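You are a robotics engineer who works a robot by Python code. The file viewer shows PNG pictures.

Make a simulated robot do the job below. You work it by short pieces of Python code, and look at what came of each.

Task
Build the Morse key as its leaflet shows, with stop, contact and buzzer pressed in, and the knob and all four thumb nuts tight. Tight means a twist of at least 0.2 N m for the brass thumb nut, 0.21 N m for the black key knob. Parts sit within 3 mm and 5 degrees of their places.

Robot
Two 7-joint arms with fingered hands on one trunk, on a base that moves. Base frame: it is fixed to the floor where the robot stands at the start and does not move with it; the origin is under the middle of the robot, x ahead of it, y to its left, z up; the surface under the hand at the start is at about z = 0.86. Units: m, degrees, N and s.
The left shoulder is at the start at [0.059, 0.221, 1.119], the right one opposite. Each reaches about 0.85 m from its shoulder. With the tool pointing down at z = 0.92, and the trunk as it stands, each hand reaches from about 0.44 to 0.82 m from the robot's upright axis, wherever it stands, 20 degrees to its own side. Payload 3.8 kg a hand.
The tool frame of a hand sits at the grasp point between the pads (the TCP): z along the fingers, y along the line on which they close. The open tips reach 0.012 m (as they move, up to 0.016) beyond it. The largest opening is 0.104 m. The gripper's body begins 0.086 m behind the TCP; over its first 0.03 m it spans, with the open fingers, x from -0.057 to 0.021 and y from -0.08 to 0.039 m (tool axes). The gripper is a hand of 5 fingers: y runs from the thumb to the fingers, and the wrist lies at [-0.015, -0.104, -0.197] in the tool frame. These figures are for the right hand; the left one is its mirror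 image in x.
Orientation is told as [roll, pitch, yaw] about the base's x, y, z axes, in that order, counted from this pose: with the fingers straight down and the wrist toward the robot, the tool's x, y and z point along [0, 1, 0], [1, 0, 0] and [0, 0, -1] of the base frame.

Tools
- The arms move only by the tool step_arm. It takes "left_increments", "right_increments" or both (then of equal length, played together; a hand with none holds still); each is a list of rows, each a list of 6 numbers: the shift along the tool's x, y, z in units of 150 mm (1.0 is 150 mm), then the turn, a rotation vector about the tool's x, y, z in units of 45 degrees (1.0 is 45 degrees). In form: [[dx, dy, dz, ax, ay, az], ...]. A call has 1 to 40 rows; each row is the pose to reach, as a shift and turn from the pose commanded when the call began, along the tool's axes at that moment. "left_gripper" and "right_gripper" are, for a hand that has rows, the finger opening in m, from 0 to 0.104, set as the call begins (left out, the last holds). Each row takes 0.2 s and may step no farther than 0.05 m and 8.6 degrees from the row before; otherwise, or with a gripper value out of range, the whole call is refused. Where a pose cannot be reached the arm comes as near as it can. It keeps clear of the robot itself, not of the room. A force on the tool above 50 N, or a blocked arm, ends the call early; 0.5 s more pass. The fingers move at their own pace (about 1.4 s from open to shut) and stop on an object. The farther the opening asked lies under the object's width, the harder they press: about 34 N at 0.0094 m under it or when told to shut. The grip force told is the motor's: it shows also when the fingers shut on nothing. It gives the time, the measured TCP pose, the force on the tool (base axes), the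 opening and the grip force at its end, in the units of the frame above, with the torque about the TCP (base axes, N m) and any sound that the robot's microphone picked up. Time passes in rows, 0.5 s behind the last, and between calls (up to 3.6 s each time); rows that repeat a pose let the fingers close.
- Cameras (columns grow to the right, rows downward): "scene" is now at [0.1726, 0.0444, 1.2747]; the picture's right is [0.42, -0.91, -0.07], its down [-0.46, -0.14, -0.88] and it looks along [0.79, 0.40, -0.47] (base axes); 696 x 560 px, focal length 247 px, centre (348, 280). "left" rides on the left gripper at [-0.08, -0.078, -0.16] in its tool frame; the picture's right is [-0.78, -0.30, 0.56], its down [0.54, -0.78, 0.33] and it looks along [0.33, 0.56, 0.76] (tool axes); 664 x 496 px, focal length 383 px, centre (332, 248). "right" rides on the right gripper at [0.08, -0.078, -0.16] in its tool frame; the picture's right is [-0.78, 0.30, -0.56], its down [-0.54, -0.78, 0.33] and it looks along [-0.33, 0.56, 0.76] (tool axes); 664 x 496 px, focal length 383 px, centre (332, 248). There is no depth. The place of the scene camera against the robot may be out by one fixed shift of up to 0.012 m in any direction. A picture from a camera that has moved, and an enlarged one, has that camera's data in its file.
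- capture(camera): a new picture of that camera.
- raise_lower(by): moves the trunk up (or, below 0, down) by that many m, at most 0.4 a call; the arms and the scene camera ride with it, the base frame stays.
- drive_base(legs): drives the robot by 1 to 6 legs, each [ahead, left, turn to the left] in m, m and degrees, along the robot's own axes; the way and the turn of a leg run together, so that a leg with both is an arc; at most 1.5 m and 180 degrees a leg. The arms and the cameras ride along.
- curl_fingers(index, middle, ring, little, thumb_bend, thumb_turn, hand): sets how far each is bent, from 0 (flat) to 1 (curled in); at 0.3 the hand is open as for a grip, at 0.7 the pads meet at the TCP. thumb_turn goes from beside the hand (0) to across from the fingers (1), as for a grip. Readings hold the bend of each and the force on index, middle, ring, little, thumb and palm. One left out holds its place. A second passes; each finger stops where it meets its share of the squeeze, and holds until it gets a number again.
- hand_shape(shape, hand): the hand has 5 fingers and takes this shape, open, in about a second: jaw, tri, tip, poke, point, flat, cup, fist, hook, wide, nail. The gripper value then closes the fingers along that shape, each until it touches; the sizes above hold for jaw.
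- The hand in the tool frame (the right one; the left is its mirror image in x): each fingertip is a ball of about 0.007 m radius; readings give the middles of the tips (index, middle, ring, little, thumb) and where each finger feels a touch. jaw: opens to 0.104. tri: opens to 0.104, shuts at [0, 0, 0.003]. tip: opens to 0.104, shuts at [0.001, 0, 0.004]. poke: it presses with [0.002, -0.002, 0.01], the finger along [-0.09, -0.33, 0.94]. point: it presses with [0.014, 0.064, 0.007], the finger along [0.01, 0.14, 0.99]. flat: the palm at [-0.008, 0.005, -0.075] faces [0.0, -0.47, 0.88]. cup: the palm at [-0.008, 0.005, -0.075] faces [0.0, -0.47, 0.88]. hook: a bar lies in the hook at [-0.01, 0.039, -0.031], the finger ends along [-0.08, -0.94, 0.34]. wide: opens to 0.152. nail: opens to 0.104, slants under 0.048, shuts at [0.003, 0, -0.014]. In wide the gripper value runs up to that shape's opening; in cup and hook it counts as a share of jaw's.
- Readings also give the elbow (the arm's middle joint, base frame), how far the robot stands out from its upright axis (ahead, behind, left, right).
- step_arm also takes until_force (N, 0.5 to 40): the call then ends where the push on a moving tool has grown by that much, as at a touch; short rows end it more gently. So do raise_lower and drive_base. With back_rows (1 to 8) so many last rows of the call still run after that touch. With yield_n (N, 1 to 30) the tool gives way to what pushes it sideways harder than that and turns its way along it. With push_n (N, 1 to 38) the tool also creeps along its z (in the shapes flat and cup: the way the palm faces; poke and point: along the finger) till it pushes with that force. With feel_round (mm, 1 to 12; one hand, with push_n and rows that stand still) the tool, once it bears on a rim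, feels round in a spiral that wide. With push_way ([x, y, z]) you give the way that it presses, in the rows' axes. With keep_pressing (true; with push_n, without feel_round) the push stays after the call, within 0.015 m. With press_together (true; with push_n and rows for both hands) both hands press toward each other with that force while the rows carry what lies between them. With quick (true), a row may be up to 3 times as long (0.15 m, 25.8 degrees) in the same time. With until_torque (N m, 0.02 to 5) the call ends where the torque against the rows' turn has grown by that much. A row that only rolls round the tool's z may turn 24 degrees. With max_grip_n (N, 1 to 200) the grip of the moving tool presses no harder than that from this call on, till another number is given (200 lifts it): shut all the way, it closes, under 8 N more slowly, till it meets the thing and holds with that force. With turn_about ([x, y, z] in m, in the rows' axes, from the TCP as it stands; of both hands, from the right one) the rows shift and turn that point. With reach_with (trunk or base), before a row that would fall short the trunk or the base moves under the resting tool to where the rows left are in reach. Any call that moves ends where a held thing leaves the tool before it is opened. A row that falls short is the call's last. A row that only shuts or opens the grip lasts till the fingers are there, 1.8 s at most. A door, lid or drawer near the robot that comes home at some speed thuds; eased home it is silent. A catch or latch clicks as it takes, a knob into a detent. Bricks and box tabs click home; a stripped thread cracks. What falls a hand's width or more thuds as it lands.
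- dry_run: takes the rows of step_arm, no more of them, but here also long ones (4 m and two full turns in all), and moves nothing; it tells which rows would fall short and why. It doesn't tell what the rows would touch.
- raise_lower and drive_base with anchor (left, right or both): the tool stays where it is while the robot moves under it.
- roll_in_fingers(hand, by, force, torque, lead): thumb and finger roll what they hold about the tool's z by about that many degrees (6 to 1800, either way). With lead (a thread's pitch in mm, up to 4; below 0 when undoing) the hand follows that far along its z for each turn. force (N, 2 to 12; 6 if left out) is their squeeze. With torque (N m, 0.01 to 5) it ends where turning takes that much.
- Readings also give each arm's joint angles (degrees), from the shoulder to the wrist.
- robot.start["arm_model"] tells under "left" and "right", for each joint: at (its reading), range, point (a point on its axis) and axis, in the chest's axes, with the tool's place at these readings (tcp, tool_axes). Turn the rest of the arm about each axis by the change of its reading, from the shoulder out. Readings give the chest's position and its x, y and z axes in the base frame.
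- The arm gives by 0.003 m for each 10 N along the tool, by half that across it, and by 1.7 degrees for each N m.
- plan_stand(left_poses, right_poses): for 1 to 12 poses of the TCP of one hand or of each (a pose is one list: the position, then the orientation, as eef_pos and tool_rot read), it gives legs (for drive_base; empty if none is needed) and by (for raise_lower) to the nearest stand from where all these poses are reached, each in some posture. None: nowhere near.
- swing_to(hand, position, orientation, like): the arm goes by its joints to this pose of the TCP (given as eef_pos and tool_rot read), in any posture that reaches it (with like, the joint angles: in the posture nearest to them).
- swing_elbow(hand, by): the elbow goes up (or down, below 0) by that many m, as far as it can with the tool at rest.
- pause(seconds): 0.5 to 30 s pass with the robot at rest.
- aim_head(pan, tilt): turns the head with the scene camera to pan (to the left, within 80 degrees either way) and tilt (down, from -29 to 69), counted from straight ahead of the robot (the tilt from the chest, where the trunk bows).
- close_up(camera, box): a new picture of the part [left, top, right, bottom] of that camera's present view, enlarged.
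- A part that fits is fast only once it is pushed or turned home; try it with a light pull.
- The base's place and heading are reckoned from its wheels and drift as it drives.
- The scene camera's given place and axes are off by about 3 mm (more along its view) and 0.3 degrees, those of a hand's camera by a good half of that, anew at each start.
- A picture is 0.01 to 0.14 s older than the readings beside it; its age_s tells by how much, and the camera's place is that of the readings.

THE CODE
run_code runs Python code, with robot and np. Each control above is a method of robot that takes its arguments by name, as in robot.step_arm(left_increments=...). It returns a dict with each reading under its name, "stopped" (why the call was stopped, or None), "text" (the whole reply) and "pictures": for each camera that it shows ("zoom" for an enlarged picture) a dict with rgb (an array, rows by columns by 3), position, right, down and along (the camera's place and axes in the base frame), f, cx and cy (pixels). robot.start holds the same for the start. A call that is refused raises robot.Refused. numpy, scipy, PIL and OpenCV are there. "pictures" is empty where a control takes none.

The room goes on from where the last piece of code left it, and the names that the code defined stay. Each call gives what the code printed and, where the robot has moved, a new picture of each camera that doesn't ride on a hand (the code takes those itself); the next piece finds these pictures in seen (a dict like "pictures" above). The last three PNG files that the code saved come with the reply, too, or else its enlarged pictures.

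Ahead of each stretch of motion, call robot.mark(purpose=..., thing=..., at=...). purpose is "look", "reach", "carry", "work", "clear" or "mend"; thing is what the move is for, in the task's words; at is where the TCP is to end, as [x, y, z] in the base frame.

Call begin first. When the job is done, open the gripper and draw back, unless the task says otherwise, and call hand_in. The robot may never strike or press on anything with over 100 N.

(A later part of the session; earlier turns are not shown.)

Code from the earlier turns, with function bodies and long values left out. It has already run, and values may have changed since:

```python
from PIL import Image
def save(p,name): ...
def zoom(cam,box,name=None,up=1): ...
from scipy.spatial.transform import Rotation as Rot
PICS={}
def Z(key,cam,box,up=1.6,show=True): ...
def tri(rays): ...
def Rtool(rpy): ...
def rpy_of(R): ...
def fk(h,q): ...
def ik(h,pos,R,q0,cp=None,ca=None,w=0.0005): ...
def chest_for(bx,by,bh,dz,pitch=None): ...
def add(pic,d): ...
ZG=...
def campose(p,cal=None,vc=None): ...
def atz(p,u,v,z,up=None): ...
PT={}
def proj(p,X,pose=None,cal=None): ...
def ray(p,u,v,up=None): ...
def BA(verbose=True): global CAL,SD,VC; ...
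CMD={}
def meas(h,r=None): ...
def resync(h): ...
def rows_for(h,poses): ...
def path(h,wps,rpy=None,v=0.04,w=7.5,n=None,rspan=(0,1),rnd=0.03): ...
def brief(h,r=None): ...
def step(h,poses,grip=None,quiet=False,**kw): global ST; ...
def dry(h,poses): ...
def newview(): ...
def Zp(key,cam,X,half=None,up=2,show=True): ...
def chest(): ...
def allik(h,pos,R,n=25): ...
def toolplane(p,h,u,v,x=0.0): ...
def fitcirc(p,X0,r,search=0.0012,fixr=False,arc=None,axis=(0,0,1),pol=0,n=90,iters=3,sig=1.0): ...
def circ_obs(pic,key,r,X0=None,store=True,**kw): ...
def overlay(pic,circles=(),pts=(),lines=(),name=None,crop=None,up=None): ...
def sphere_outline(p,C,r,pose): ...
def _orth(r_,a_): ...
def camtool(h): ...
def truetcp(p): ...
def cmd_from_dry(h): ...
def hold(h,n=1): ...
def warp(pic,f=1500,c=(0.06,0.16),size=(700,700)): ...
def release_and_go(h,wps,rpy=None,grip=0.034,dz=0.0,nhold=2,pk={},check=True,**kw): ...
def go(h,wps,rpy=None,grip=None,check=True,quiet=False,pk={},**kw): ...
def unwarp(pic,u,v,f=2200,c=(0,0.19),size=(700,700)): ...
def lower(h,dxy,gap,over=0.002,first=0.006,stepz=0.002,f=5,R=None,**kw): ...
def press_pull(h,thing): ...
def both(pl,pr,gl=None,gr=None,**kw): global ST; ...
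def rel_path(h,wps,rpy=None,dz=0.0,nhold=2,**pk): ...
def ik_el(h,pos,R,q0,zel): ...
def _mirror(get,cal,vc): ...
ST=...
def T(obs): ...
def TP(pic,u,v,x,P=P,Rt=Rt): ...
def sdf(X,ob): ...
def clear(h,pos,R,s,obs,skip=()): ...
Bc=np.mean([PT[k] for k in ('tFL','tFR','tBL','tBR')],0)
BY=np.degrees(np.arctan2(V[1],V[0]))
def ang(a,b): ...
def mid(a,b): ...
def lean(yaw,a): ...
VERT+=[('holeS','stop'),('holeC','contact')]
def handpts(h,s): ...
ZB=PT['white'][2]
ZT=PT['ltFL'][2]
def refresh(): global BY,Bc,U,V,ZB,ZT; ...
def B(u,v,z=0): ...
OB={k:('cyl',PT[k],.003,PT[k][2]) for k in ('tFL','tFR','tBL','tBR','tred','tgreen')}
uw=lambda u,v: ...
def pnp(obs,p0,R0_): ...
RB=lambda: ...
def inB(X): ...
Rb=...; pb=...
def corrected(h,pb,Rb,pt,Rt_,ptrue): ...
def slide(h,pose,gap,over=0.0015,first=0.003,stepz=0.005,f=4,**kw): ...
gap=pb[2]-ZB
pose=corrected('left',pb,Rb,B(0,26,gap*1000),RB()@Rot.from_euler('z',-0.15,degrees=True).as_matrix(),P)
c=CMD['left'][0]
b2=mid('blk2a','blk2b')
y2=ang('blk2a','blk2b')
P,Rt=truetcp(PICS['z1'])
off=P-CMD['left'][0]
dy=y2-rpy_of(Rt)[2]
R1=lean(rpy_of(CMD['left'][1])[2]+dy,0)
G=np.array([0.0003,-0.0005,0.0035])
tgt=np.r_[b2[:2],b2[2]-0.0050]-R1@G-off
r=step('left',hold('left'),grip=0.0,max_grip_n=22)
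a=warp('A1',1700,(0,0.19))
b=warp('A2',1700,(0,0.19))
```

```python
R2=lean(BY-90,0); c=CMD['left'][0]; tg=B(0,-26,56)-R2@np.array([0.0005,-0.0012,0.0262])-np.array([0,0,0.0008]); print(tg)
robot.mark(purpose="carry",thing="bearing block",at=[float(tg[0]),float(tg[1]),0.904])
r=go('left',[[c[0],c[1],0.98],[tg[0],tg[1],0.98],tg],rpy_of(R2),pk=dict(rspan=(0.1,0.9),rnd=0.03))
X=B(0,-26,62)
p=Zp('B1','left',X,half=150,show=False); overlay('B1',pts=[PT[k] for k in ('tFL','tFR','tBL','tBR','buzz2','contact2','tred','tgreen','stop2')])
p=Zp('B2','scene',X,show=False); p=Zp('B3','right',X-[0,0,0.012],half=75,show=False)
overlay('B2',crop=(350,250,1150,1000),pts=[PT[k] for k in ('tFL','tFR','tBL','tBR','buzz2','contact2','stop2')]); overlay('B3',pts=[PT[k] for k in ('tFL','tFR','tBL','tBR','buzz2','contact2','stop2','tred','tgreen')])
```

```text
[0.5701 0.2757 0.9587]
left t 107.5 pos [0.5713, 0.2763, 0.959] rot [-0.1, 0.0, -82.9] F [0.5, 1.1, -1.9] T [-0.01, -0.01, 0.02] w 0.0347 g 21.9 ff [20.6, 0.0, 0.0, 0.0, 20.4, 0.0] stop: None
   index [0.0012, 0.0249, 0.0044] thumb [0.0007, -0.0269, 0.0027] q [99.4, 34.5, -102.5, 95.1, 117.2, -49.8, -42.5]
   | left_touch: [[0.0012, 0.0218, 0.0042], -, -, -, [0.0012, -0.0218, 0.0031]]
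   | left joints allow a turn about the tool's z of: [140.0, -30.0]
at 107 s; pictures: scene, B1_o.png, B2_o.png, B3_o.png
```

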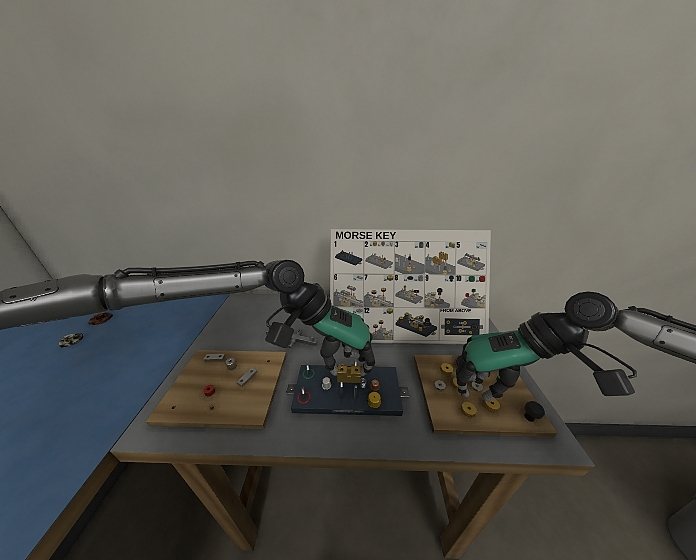

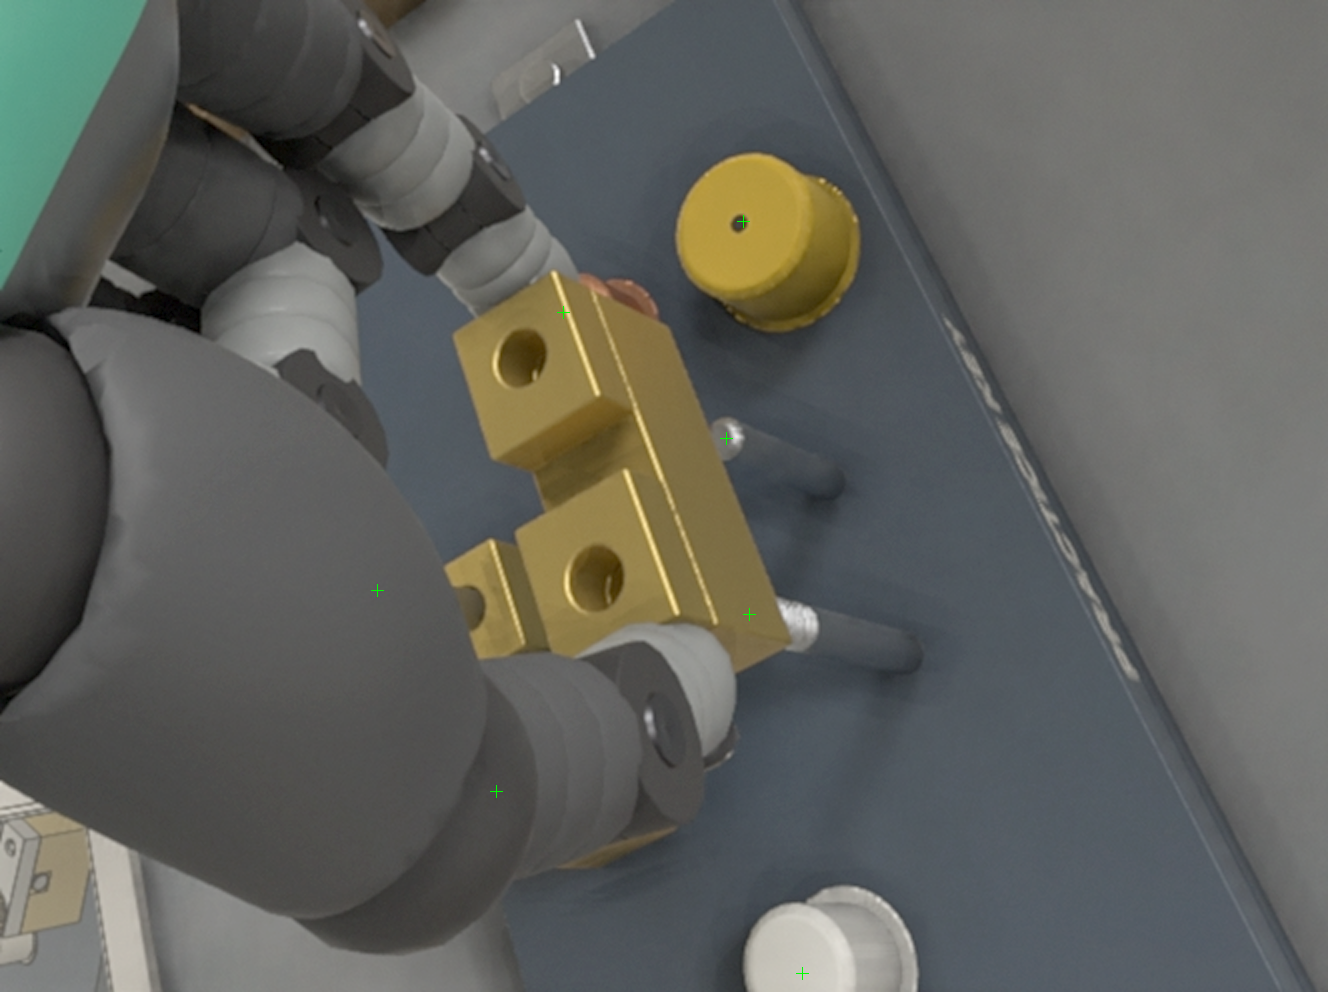

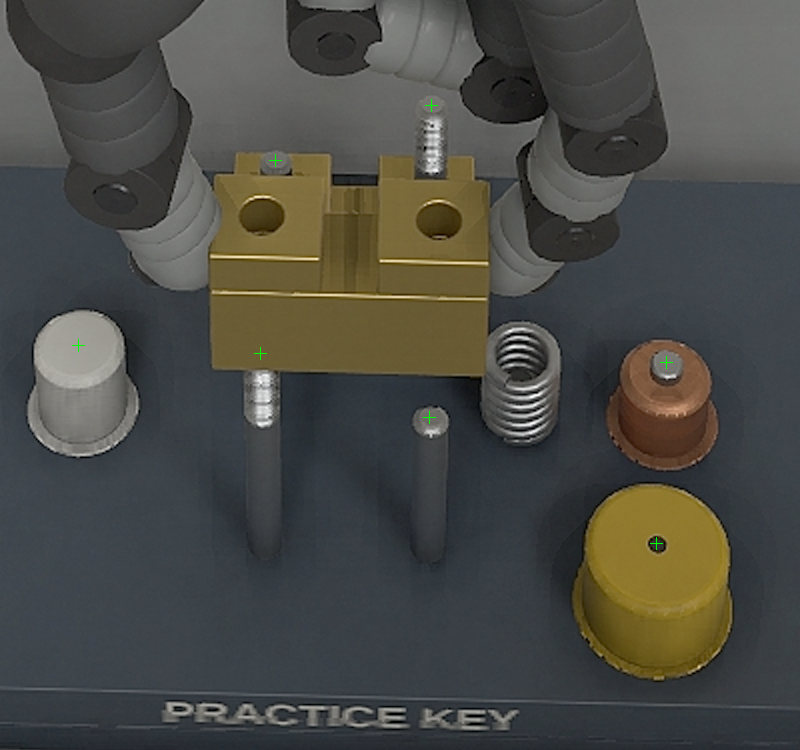

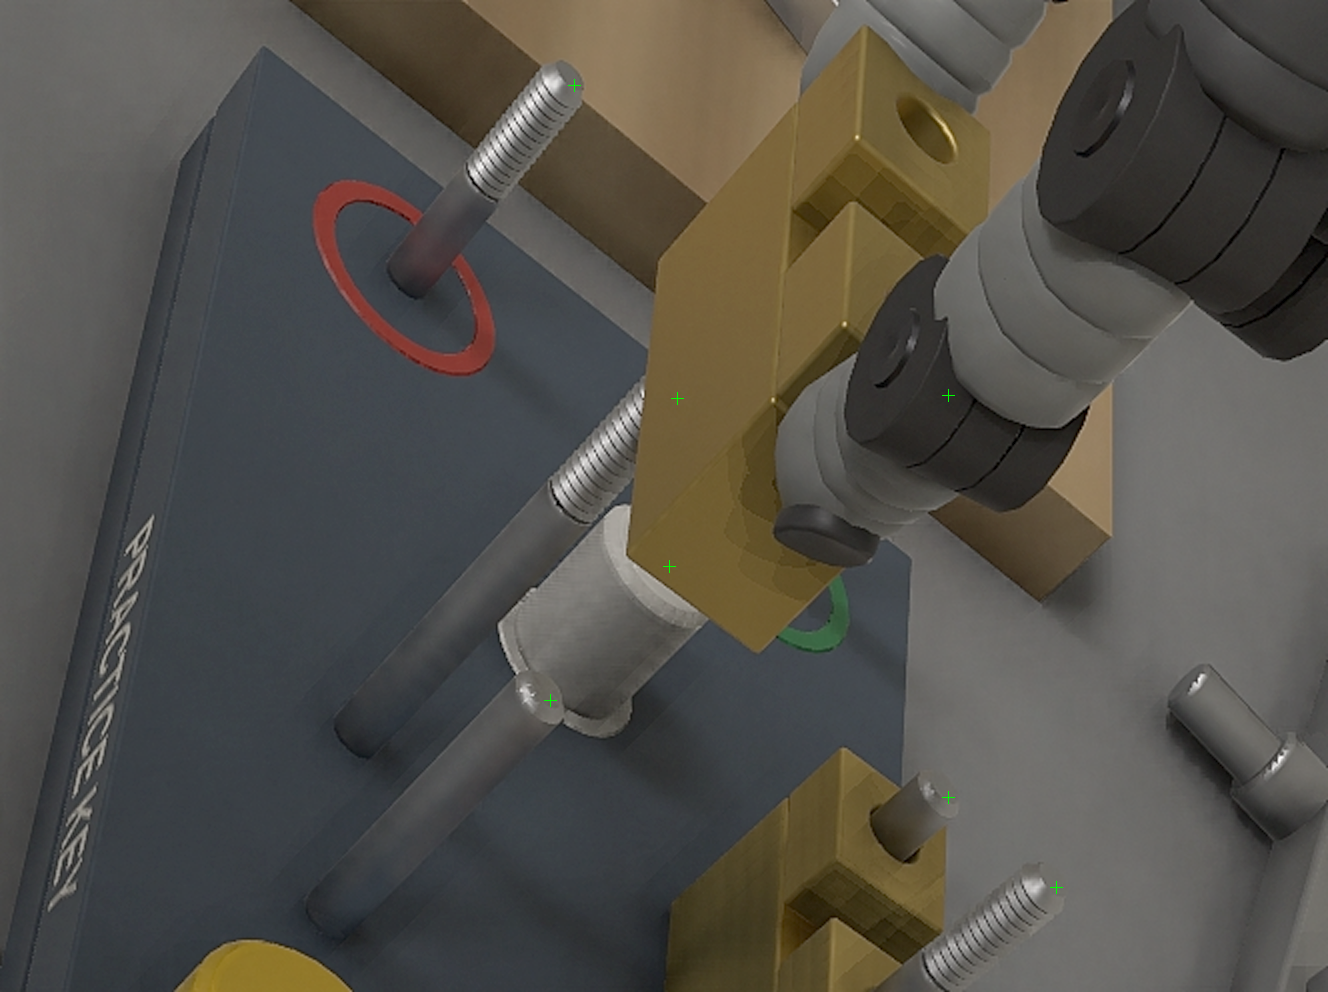

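```python
add('B1',{'buzz2':(739,223),'tFR':(724,438),'stop2':(795,971)})
add('B2',{'tFR':(780,667),'tBL':(626,411),'tBR':(781,355),'contact2':(1016,613),'stop2':(428,597),'buzz2':(1007,794)})
add('B3',{'tred':(566,78),'tFR':(543,693),'tBL':(940,790),'tBR':(1046,881),'cBL':(912,561),'cFL':(264,46),'ltBR':(1111,537),'red':(405,276)}); circ_obs('B3','red',.0135)
BA(); refresh()
pb,Rb=pnp({'B1':[((14,0,28),(520,358)),((-14,0,28),(595,578)),((21.7,-7.7,28),(555,273)),((21.7,7.7,28),(454,336)),((-21.7,-7.7,0),(791,641)),((4.8,7.7,28),(492,458)),((-4.8,7.7,28),(516,533)),((-4.8,-7.7,28),(626,471))],
 'B2':[((-14,0,28),(611,465)),((14,0,28),(788,469)),((-21.9,-7.9,0),(562,618)),((21.9,-7.9,0),(836,626))],
 'B3':[((-21.7,-7.7,28),(865,27)),((-21.8,-7.8,0),(659,262)),((21.8,-7.8,0),(628,555)),((21.8,7.8,0),(758,655)),((-14,0,28),(926,128)),((21.7,-7.7,28),(846,324)),((-4.8,-7.7,28),(857,139))]},B(0,-26,56),RB())
rv=np.degrees(Rot.from_matrix(RB().T@Rb).as_rotvec()); print(inB(pb),rv)
P,Rt=truetcp(PICS['B1']); print('tcp',P,CMD['left'][0])
if np.abs(rv).max()<4 and np.linalg.norm(inB(pb)[:2]-[0,-26])<4:
    gap=pb[2]-ZB
    pose=corrected('left',pb,Rb,B(0,-26,gap*1000),RB(),P); print(pose[0],rpy_of(pose[1]))
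    r=slide('left',pose,gap)
    p=Zp('C1','scene',Bc,show=False); overlay('C1',crop=(300,250,1100,850))
```

```text
B3 red r 13.42 q 0.54 moved [ 0.14 -0.42] [405.2 278.7]
chi2 303.7 n 1043 par 444
scene [0.3 0.3 3.3] [-0.02  0.16  0.05] sd [1.7 2.6 2.3] intr [0.0009 0.0015] [0.0021 0.0015]
left [ 0.1 -0.2  0.2] [ 0.09 -0.08  0.16] sd [0.8 0.5 1.1] intr [-0.0003 -0.0019] [0.0027 0.002 ]
right [-2.2  0.1  2. ] [ 0.15 -0.06  0.02] sd [0.8 0.5 1.1] intr [-0.002   0.0004] [0.0023 0.0019]
shift [ 4.6 -2.4 -3.8] ep0 [ 0.0026  0.0036 -0.0014]
big: [('f3', 'leafBL', 0.54), ('l_lt', 'stop', 0.6), ('l_lt', 'ltBR', 0.67), ('m3', 'cBL', 0.79)]
res mm [0.06 0.12 0.47 0.38 0.38 0.17 0.18 0.19 0.13 0.07 0.16 0.34 0.24 0.38 0.56 0.21 0.08 0.22 0.32]
[  0.38 -24.73  55.6 ] [ 1.0068 -0.0443 -0.2438]
tcp [0.5707 0.2748 0.9588] [0.5701 0.2757 0.9587]
[0.5693 0.276  0.9587] [ -1.0067   0.0465 -82.7238]
seat cmd z 0.9031
left t 110.5 pos [0.5693, 0.2757, 0.9033] rot [-1.2, 0.0, -83.0] F [-1.2, 0.4, 0.8] T [-0.02, 0.02, -0.02] w 0.0347 g 21.5 ff [21.1, 0.1, 0.0, 0.0, 21.6, 0.0] stop: None
   index [0.0006, 0.0258, 0.0031] thumb [-0.0002, -0.0261, 0.0032] q [92.9, 32.7, -104.1, 91.5, 115.5, -46.3, -46.1]
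   | left_touch: [[0.0002, 0.0221, 0.0043], -, -, -, [0.0002, -0.0215, 0.0024]]
   | left joints allow a turn about the tool's z of: [130.0, -20.0]
at 111 s; pictures: scene, C1_o.png
```

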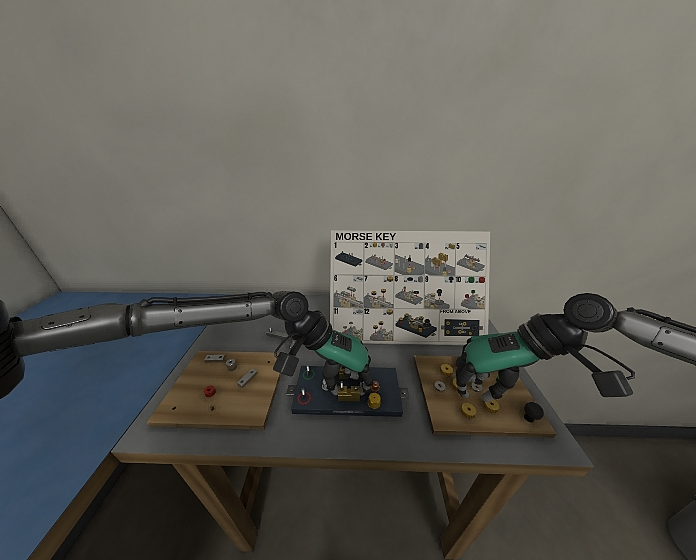

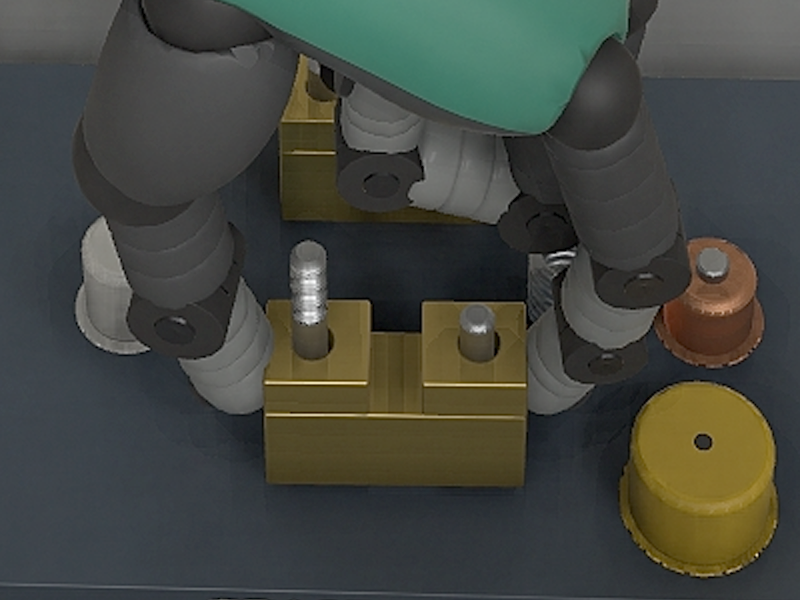

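```python
print(PT['levT'],PT['levP'],np.linalg.norm((PT['levT']-PT['levP'])[:2]),ang('levP','levT'),'table',PT['cFRb'][2],ZT,ZB)
Ztab=PT['cFRb'][2]
yl=ang('levP','levT'); Rl=Rot.from_euler('z',yl,degrees=True).as_matrix(); O=np.r_[PT['levP'][:2],Ztab]
def L(obs): X,e=tri([ray(PICS[k],*uv) for k,uv in obs.items()]); return np.round(Rl.T@(X-O)*1000,1),np.round(np.array(e)*1000,1)
print('corner short/front top',L({'r2_lever':(879,913),'s2_lever':(969,598),'x3':(842,779)}))
print('corner short/front bottom',L({'s2_lever':(973,634),'x3':(776,826)}))
print('corner long/front top',L({'r2_lever':(62,155),'s2_lever':(378,465)}))
def LZ(pic,uv,z): return np.round(Rl.T@(atz(PICS[pic],*uv,Ztab+z/1000)-O)*1000,1)
for n,uv,z in (('short/back top',(951,848),10),('long/back top',(158,96),10),('axle end f a',(341,740),5),('axle end f b',(386,771),5),('axle end b a',(785,416),5),('axle end b b',(816,446),5),('collar f a',(449,643),5),('collar f b',(513,698),5),('collar b a',(675,479),5),('collar b b',(726,532),5)): print(n,LZ('r2_lever',uv,z))
q=np.array(ST['left_joint angles'])
for pitch in (0,5,10):
  for a in (-15,0,15):
    R=Rtool([0,0,BY-180])@Rot.from_euler('yx',[a,pitch],degrees=True).as_matrix(); out=[]
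    for z in (0.028,0.075):
        qq,e,m=ik('left',B(33,0,z*1000),R,np.array([91,-1,-95,45,114,-106,-132.]),*chest()); out.append((np.round(qq),round(e,2),round(m)))
    print(pitch,a,out)
```

```text
[0.7401 0.5211 0.8875] [0.7224 0.3964 0.8826] 0.12595792473732456 81.91367569274495 table 0.8595284380915658 0.8733251566490043 0.8772235357115509
corner short/front top (array([-11.6,   6.2,  11.2]), array([0.2, 0.4, 0.2]))
corner short/front bottom (array([-11.4,   6.1,   0.2]), array([0.1, 0.1]))
corner long/front top (array([136.4,   6.7,  11.8]), array([0.1, 0.1]))
short/back top [-11.5  -6.3  10. ]
long/back top [137.4  -6.9  10. ]
axle end f a [53.2 33.8  5. ]
axle end f b [46.3 33.   5. ]
axle end b a [ 53.1 -34.3   5. ]
axle end b b [ 46.9 -34.2   5. ]
collar f a [55.1 16.9  5. ]
collar f b [43.9 16.6  5. ]
collar b a [ 55.1 -17.7   5. ]
collar b b [ 44.7 -17.3   5. ]
0 -15 [(array([  84.,  -23.,  -90.,   13.,   95., -115., -138.]), np.float64(2.23), 0), (array([  94.,  -23., -121.,   16.,  131., -115., -138.]), np.float64(1.86), 0)]
0 0 [(array([  85.,  -20.,  -95.,   11.,  109., -112., -148.]), np.float64(0.52), 3), (array([  92.,  -21., -112.,   11.,  129., -115., -147.]), np.float64(0.13), 0)]
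0 15 [(array([  83.,   -4.,  -85.,   33.,  111., -106., -146.]), np.float64(0.0), 9), (array([  88.,   -2.,  -86.,   38.,  117., -107., -142.]), np.float64(0.0), 8)]
5 -15 [(array([  84.,  -23.,  -90.,   15.,   93., -113., -137.]), np.float64(1.14), 0), (array([  92.,  -23., -107.,   16.,  115., -115., -136.]), np.float64(0.77), 0)]
5 0 [(array([  86.,  -11.,  -92.,   31.,  106., -107., -138.]), np.float64(0.0), 8), (array([  91.,   -8.,  -93.,   36.,  112., -109., -135.]), np.float64(0.0), 6)]
5 15 [(array([  83.,    2.,  -86.,   46.,  111., -100., -142.]), np.float64(0.0), 15), (array([  88.,    4.,  -87.,   49.,  115., -102., -139.]), np.float64(0.0), 13)]
10 -15 [(array([  85.,  -23.,  -90.,   16.,   91., -111., -135.]), np.float64(0.07), 0), (array([  91.,  -19.,  -97.,   26.,  103., -113., -130.]), np.float64(0.0), 2)]
10 0 [(array([  87.,   -4.,  -94.,   45.,  107., -101., -132.]), np.float64(0.0), 14), (array([  93.,   -3.,  -94.,   48.,  112., -103., -130.]), np.float64(0.0), 12)]
10 15 [(array([  84.,    6.,  -87.,   56.,  108.,  -95., -138.]), np.float64(0.0), 20), (array([  89.,    8.,  -87.,   58.,  113.,  -97., -136.]), np.float64(0.0), 18)]
at 111 s; pictures: none, as the robot has not moved
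```

```python
OB['blkB']=('box',B(0,26),BY-90,.022,.008,ZB+.028); OB['blkF']=('box',B(0,-26),BY-90,.022,.008,ZB+.028)
for ug in (31,33,35,37,39):
  for a in (10,15,20):
    R=lean(BY-180,a); pos=B(ug,0,24.5)-R@[0,0,.0035]
    qq,e,m=ik('left',pos,R,np.array([84,-4,-85,33,111,-106,-146.]),*chest())
    print(ug,a,[clear('left',pos,R,s,OB) for s in (0.011,0.0165)],np.round(qq),round(e,2))
```

```text
31 10 [(np.float64(-1.5), 'tBR'), (np.float64(-0.5), 'tBR')] [  84.   -8.  -87.   28.  109. -108. -146.] 0.0
31 15 [(np.float64(-4.1), 'tBR'), (np.float64(-2.7), 'tBR')] [  83.   -4.  -85.   34.  112. -106. -146.] 0.0
31 20 [(np.float64(-6.6), 'tBR'), (np.float64(-4.8), 'tBR')] [  82.    0.  -83.   38.  113. -104. -148.] 0.0
33 10 [(np.float64(0.2), 'tBR'), (np.float64(1.3), 'tBR')] [  84.   -9.  -87.   27.  109. -108. -146.] 0.0
33 15 [(np.float64(-2.5), 'tBR'), (np.float64(-1.2), 'tBR')] [  83.   -4.  -85.   33.  112. -106. -146.] 0.0
33 20 [(np.float64(-5.2), 'tBR'), (np.float64(-3.5), 'tBR')] [  82.   -0.  -83.   38.  113. -104. -148.] 0.0
35 10 [(np.float64(1.3), 'spring'), (np.float64(3.0), 'tBR')] [  84.  -10.  -86.   26.  109. -108. -146.] 0.0
35 15 [(np.float64(-0.7), 'tBR'), (np.float64(0.5), 'tBR')] [  83.   -5.  -85.   33.  111. -106. -147.] 0.0
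35 20 [(np.float64(-3.4), 'tBR'), (np.float64(-2.0), 'tBR')] [  82.   -1.  -83.   37.  113. -104. -148.] 0.0
37 10 [(np.float64(1.9), 'spring'), (np.float64(4.8), 'tBR')] [  84.  -10.  -86.   25.  108. -108. -147.] 0.0
37 15 [(np.float64(1.2), 'tBR'), (np.float64(2.2), 'tBR')] [  83.   -5.  -85.   32.  111. -106. -147.] 0.0
37 20 [(np.float64(-1.6), 'tBR'), (np.float64(-0.4), 'tBR')] [  81.   -1.  -83.   37.  112. -104. -148.] 0.0
39 10 [(np.float64(2.7), 'spring'), (np.float64(4.1), 'buzz')] [  84.  -11.  -86.   24.  108. -109. -147.] 0.0
39 15 [(np.float64(2.7), 'spring'), (np.float64(4.0), 'tBR')] [  83.   -6.  -85.   31.  111. -106. -147.] 0.0
39 20 [(np.float64(0.3), 'tBR'), (np.float64(1.4), 'tBR')] [  81.   -2.  -83.   36.  112. -104. -148.] 0.0
at 111 s; pictures: none, as the robot has not moved
```

```python
def LV(u,v=0,z=0): return O+Rl@np.array([(49.8+u)/1000,v/1000,z/1000])
def plan_lever(ug,a):
    s_=CMD['left']; c=s_[0]; R1=lean(yl-90,a); R2=lean(BY-180,a)
    g1=LV(ug,0,7.5)-R1@[0,0,.0035]; g2=B(ug,0,24.5)-R2@[0,0,.0035]
    pp=path('left',[[c[0],c[1],0.97],[g1[0],g1[1],0.97],g1],rpy_of(R1),n=10); CMD['left']=pp[-1]
    p2=path('left',[[g1[0],g1[1],0.97],[g2[0],g2[1],0.97]],[a,0,BY-180],n=22); CMD['left']=p2[-1]
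    p3=[(g2+[0,0,z],R2) for z in (0.05,0.035,0.02,0.01,0.0,-0.004)]; CMD['left']=s_
    return pp+p2+p3
for ug,a in ((32,0),(34,5),(36,10),(37,13),(39,16)):
    t=robot.dry_run(left_increments=rows_for('left',plan_lever(ug,a)))['text'].split('\n')[0]; print(ug,a,t[:260])
```

```text
32 0 left hand would fall short: row 35, 36, 37, 38 (row 35: joint 6 at its end (1 is at the shoulder); short by 0.009 m and 0.0 degrees; the last pose is in reach with the trunk moved by -0.15 m; with reach_with the robot looks for a place from which the rows are 
34 5 every row is in reach
36 10 every row is in reach
37 13 every row is in reach
39 16 every row is in reach
at 111 s; pictures: scene
```

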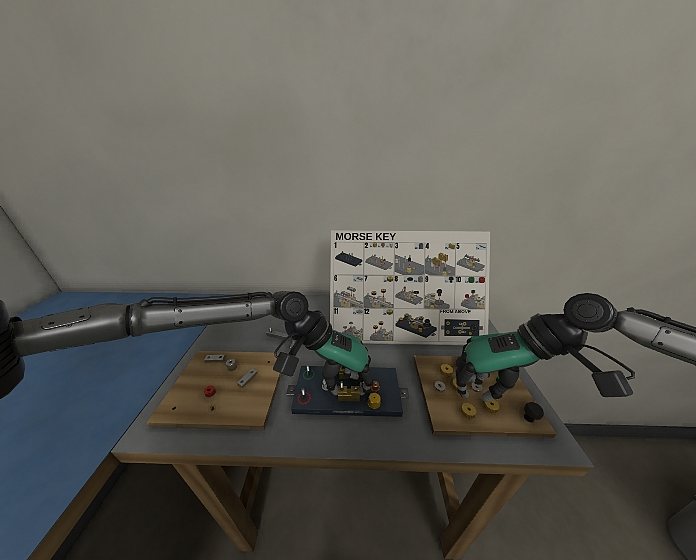

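```python
UG=35.5; LA=9
R1=lean(yl-90,LA); g1=LV(UG,0,7.5)-R1@[0,0,.0035]; print(g1); c=CMD['left'][0]
robot.mark(purpose="reach",thing="lever",at=[float(x) for x in g1])
r=release_and_go('left',[[c[0],c[1],0.975],[g1[0],g1[1],0.975],[g1[0],g1[1],0.902]],rpy_of(R1),grip=0.051,dz=0.001,pk=dict(rspan=(0.15,0.9),rnd=0.03))
p=Zp('D1','left',LV(0,0,10),half=200,show=False); overlay('D1',pts=[PT[k] for k in ('levT','levP','ltBR','holeC','cBL','leafBL','tgreen')])
p=Zp('D2','scene',Bc,show=False); overlay('D2',crop=(300,250,1100,850))
```

```text
[0.7343 0.4803 0.8705]
left t 115.2 pos [0.7359, 0.4805, 0.9024] rot [8.8, 0.0, -8.1] F [-0.3, 0.2, 0.2] T [0.04, -0.02, -0.02] w 0.0516 g 0.0 ff [0.0, 0.0, 0.0, 0.1, 0.0, 0.0] stop: None
   index [-0.0008, 0.0318, 0.0044] thumb [0.0, -0.0339, 0.0032] q [103.9, 31.5, -122.5, 75.7, 71.7, -37.5, 40.9]
   | left joints allow a turn about the tool's z of: [60.0, -90.0]
at 115 s; pictures: scene, D1_o.png, D2_o.png
```

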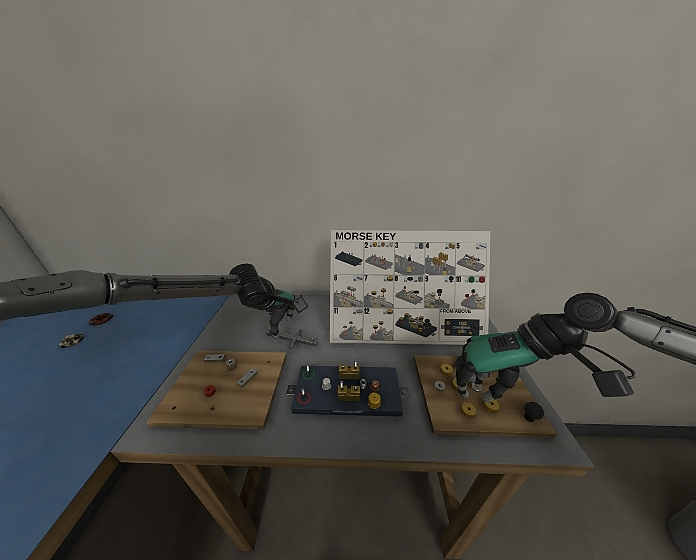

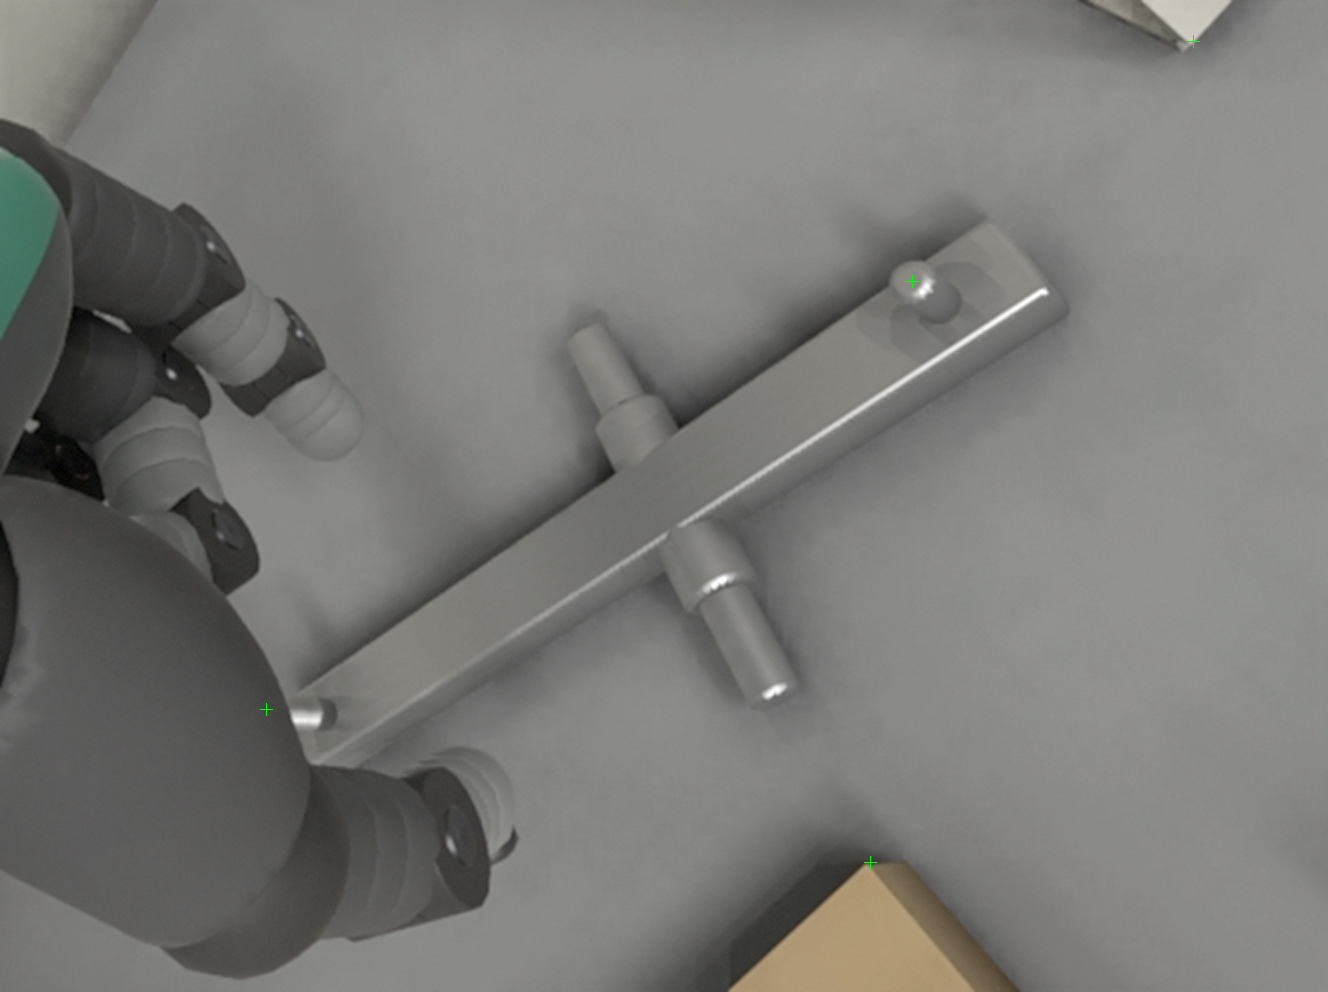

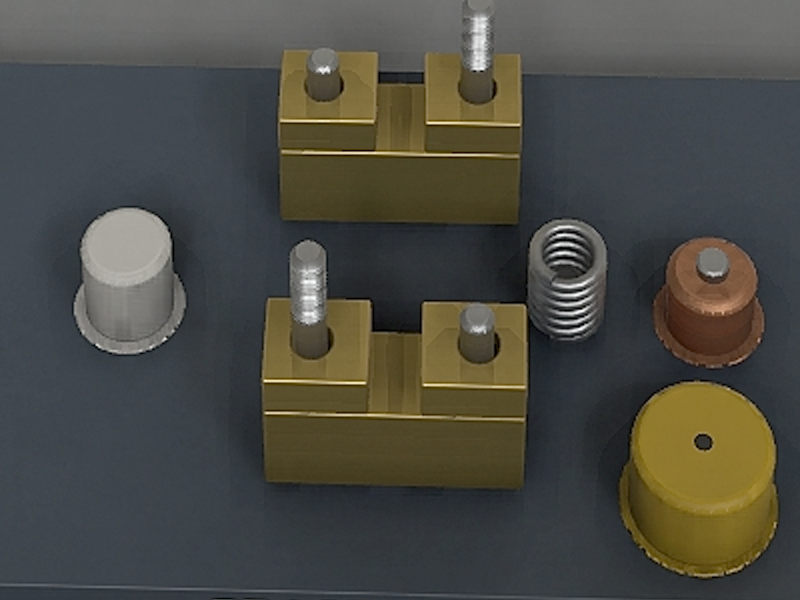

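```python
add('D1',{'levP':(912,281),'ltBR':(868,864),'leafBL':(1190,41),'levC':(1046,291),'ltBRb':(906,863)}); add('r2_lever',{'levC':(879,913)}); add('s2_lever',{'levC':(969,598)}); add('x3',{'levC':(842,779)}); add('o00',{'ltBRb':(318,875)}); add('B3',{'ltBRb':(1042,602)})
ZG['table'].append('ltBRb'); VERT.append(('ltBRb','ltBR'))
BA(); refresh(); Ztab=PT['cFRb'][2]
yl=ang('levP','levT'); Rl=Rot.from_euler('z',yl,degrees=True).as_matrix(); O=np.r_[PT['levP'][:2],Ztab]
P,Rt=truetcp(PICS['D1']); off=P-CMD['left'][0]; print(Ztab,PT['levC'][2]-Ztab,yl,'off',off,rpy_of(Rt))
R1=lean(rpy_of(CMD['left'][1])[2]+(yl-90-rpy_of(Rt)[2]),LA); G=np.array([0.0,-0.0008,0.0042])
tgt=LV(UG,0,7.0)-R1@G-off; print(tgt)
r=go('left',[tgt],rpy_of(R1),grip=0.027,pk=dict(v=0.008),until_force=2.5)
if r['stopped']: CMD['left']=(cmd_from_dry('left'),R1); print(CMD['left'][0])
p=Zp('E1','left',LV(15,0,10),half=150,show=False); overlay('E1')
```

```text
chi2 318.8 n 1072 par 456
scene [0.4 0.3 3.2] [-0.02  0.16  0.05] sd [1.7 2.6 2.3] intr [0.0008 0.0018] [0.0021 0.0015]
left [ 0.2 -0.2  0.2] [ 0.1  -0.09  0.16] sd [0.8 0.5 1. ] intr [-0.0003 -0.0024] [0.0026 0.0019]
right [-2.2  0.1  1.9] [ 0.16 -0.05  0.01] sd [0.8 0.5 1.1] intr [-0.0015 -0.0001] [0.0022 0.0018]
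shift [ 4.6 -2.3 -3.7] ep0 [ 0.0026  0.0035 -0.0014]
big: [('f3', 'leafBL', 0.52), ('l_board', 'leafBL', 0.51), ('l_lt', 'stop', 0.6), ('l_lt', 'ltBR', 0.65), ('m3', 'cBL', 0.8)]
0.8596103345062737 0.011171476073398523 81.91983898557567 off [0.0012 0.0006 0.0008] [ 8.986  -0.1167 -8.0739]
[0.7338 0.4794 0.87  ]
left t 117.4 pos [0.7332, 0.4799, 0.872] rot [8.8, -0.1, -8.1] F [0.3, -0.8, 0.7] T [0.02, -0.01, 0.03] w 0.0273 g 0.1 ff [0.8, 0.0, 0.0, 0.0, 0.1, 0.0] stop: stopped in row 6 (left hand): the force on the tool changed by as much as was asked; the commanded pose now lies on the row's line, as far along as the tool got
   index [-0.0004, 0.0198, 0.0038] thumb [0.0003, -0.022, 0.0038] q [100.4, 30.5, -122.6, 73.7, 68.3, -35.4, 43.3]
   | left_touch: [[-0.0031, 0.0218, 0.0115], -, -, -, -]
   | left joints allow a turn about the tool's z of: [10.0, -90.0]
   | stopped in row 6 (left hand): the force on the tool changed by as much as was asked; the commanded pose now lies on the row's line, as far along as the tool got
[0.734  0.4796 0.8729]
at 117 s; pictures: scene, E1_o.png
```

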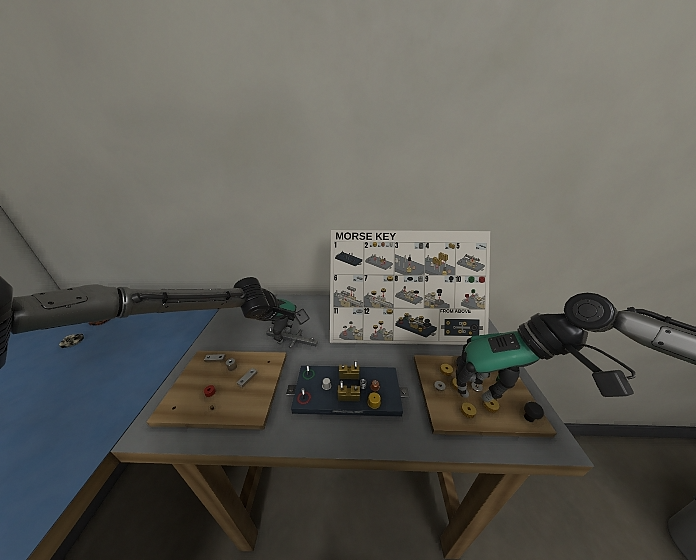

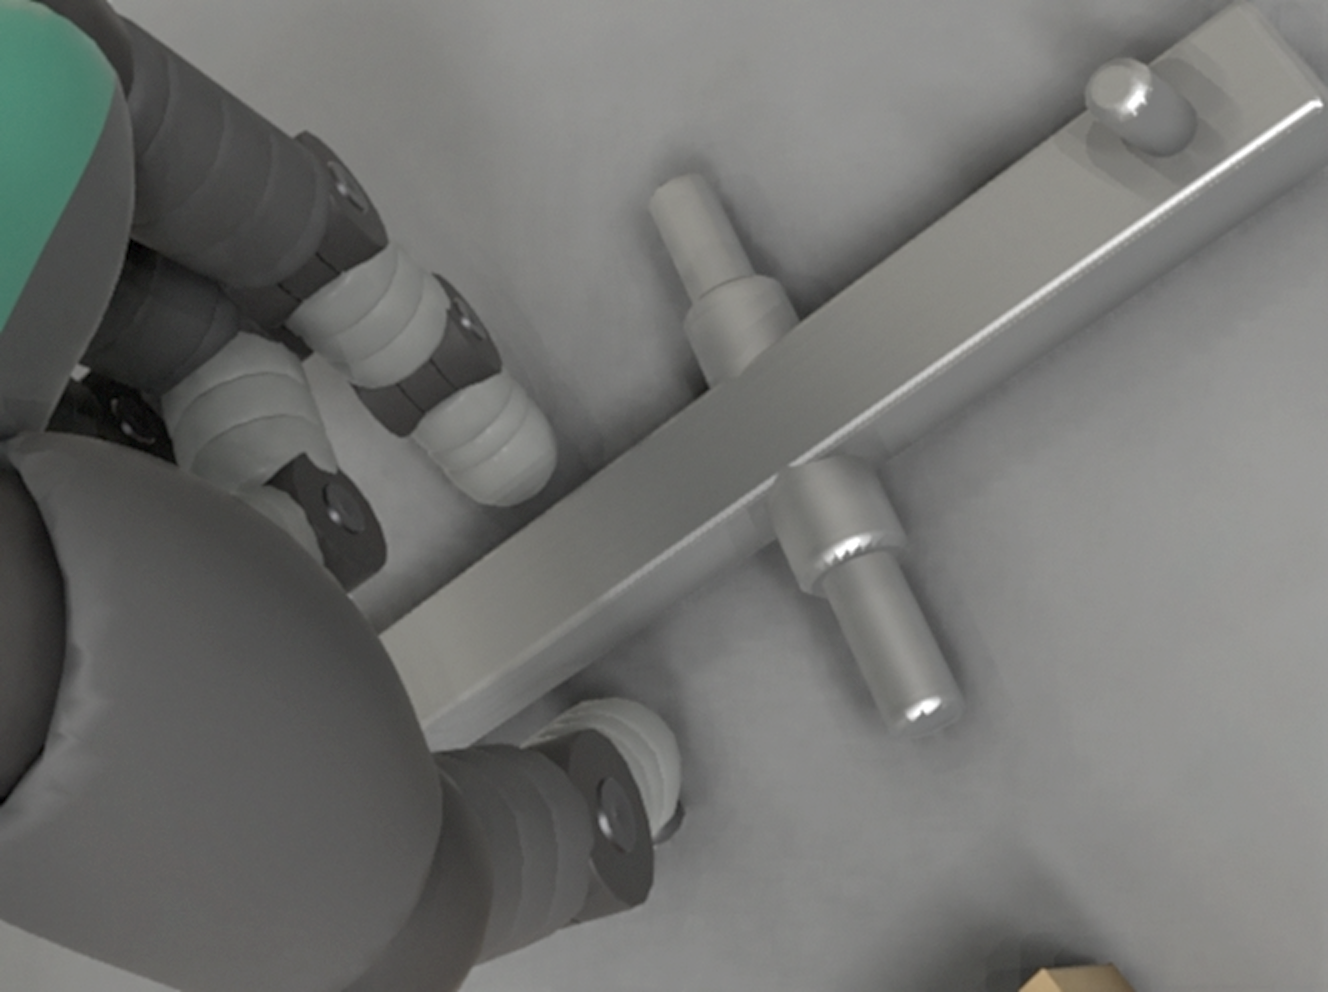

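```python
CMD_=CMD['left']
r=step('left',[(CMD_[0]-[0,0,0.0004],CMD_[1])],grip=0.0,max_grip_n=200)
p=Zp('F1','left',LV(15,0,10),half=150,show=False)
robot.mark(purpose="carry",thing="lever",at=[float(x) for x in B(UG,0,28)])
c=CMD['left'][0]
r=go('left',[c+[0,0,0.02]],pk=dict(v=0.008))
p=Zp('F2','left',LV(15,0,30),half=150,show=False); p=Zp('F3','scene',LV(15,0,25),show=False)
a=warp('F1',900,(0.1,0.1)); b=warp('F2',900,(0.1,0.1)); Image.fromarray(np.hstack([a,b])).save('cmp.png'); overlay('F3',crop=(300,250,1100,850))
```

```text
left t 118.1 pos [0.7353, 0.4803, 0.8744] rot [8.9, -0.2, -8.1] F [1.0, -0.3, 1.4] T [0.0, -0.04, 0.01] w 0.0144 g 0.1 ff [1.7, 0.1, 0.1, 0.0, 0.0, 0.0] stop: None
   index [0.0001, 0.0155, 0.0046] thumb [0.0, -0.0143, 0.003] q [100.4, 30.6, -122.5, 73.7, 68.3, -35.3, 43.2]
   | left_touch: [[-0.0031, 0.0168, 0.0135], -, -, -, -]
   | left joints allow a turn about the tool's z of: [10.0, -90.0]
left t 119.5 pos [0.7342, 0.4794, 0.8917] rot [9.0, 0.1, -8.1] F [-0.1, -0.5, -2.6] T [0.06, -0.01, 0.02] w 0.0066 g 33.9 ff [29.2, 0.0, 0.0, 0.1, 28.9, 0.0] stop: None
   index [-0.0009, 0.013, 0.0053] thumb [0.0006, -0.0078, 0.0018] q [102.2, 31.5, -121.5, 75.4, 69.7, -37.4, 41.8]
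   | left_touch: [[-0.0015, 0.0105, 0.0045], -, -, -, [0.0001, -0.0042, 0.0018]]
   | left joints allow a turn about the tool's z of: [60.0, -90.0]
at 120 s; pictures: scene, cmp.png, F3_o.png
```

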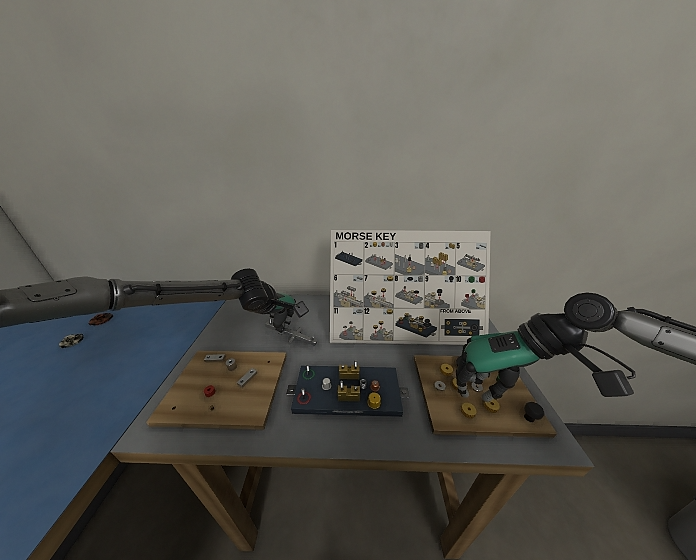

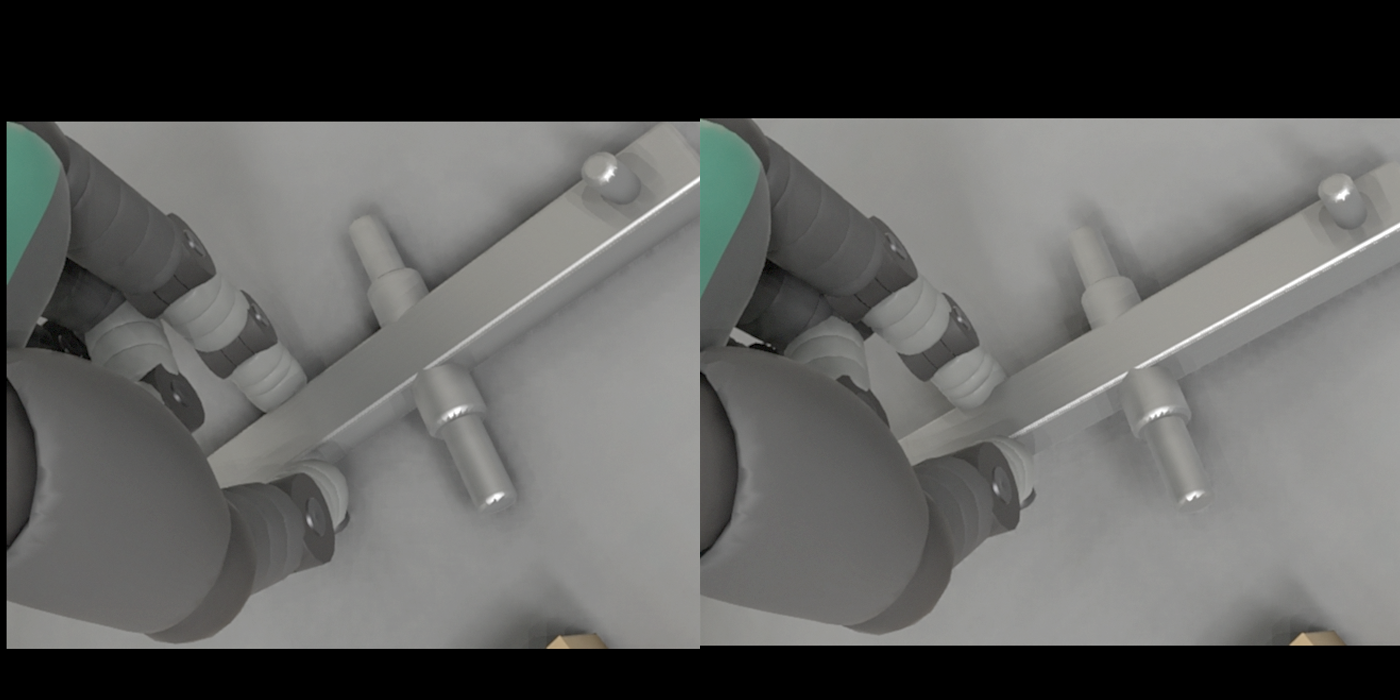

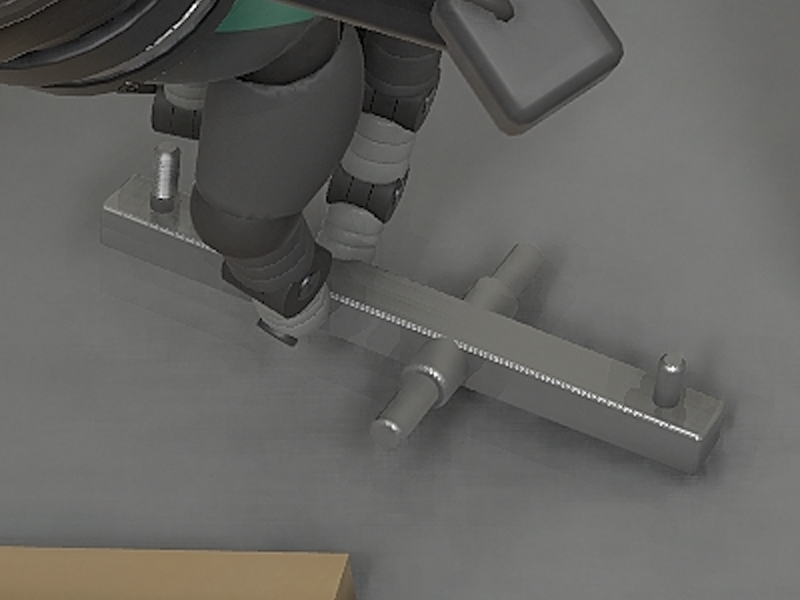

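```python
p=Zp('F4','left',LV(0,0,25),half=170,show=False); overlay('F4',pts=[PT['ltBR'],PT['ltBRb'],PT['leafBL']])
p=Zp('F5','right',LV(10,0,25),half=56,show=False); overlay('F5',pts=[PT['ltBR'],PT['ltBRb'],PT['leafBL'],PT['tBR'],PT['tBL'],PT['cBL']])
```

```text
at 120 s; pictures: F4_o.png, F5_o.png
```

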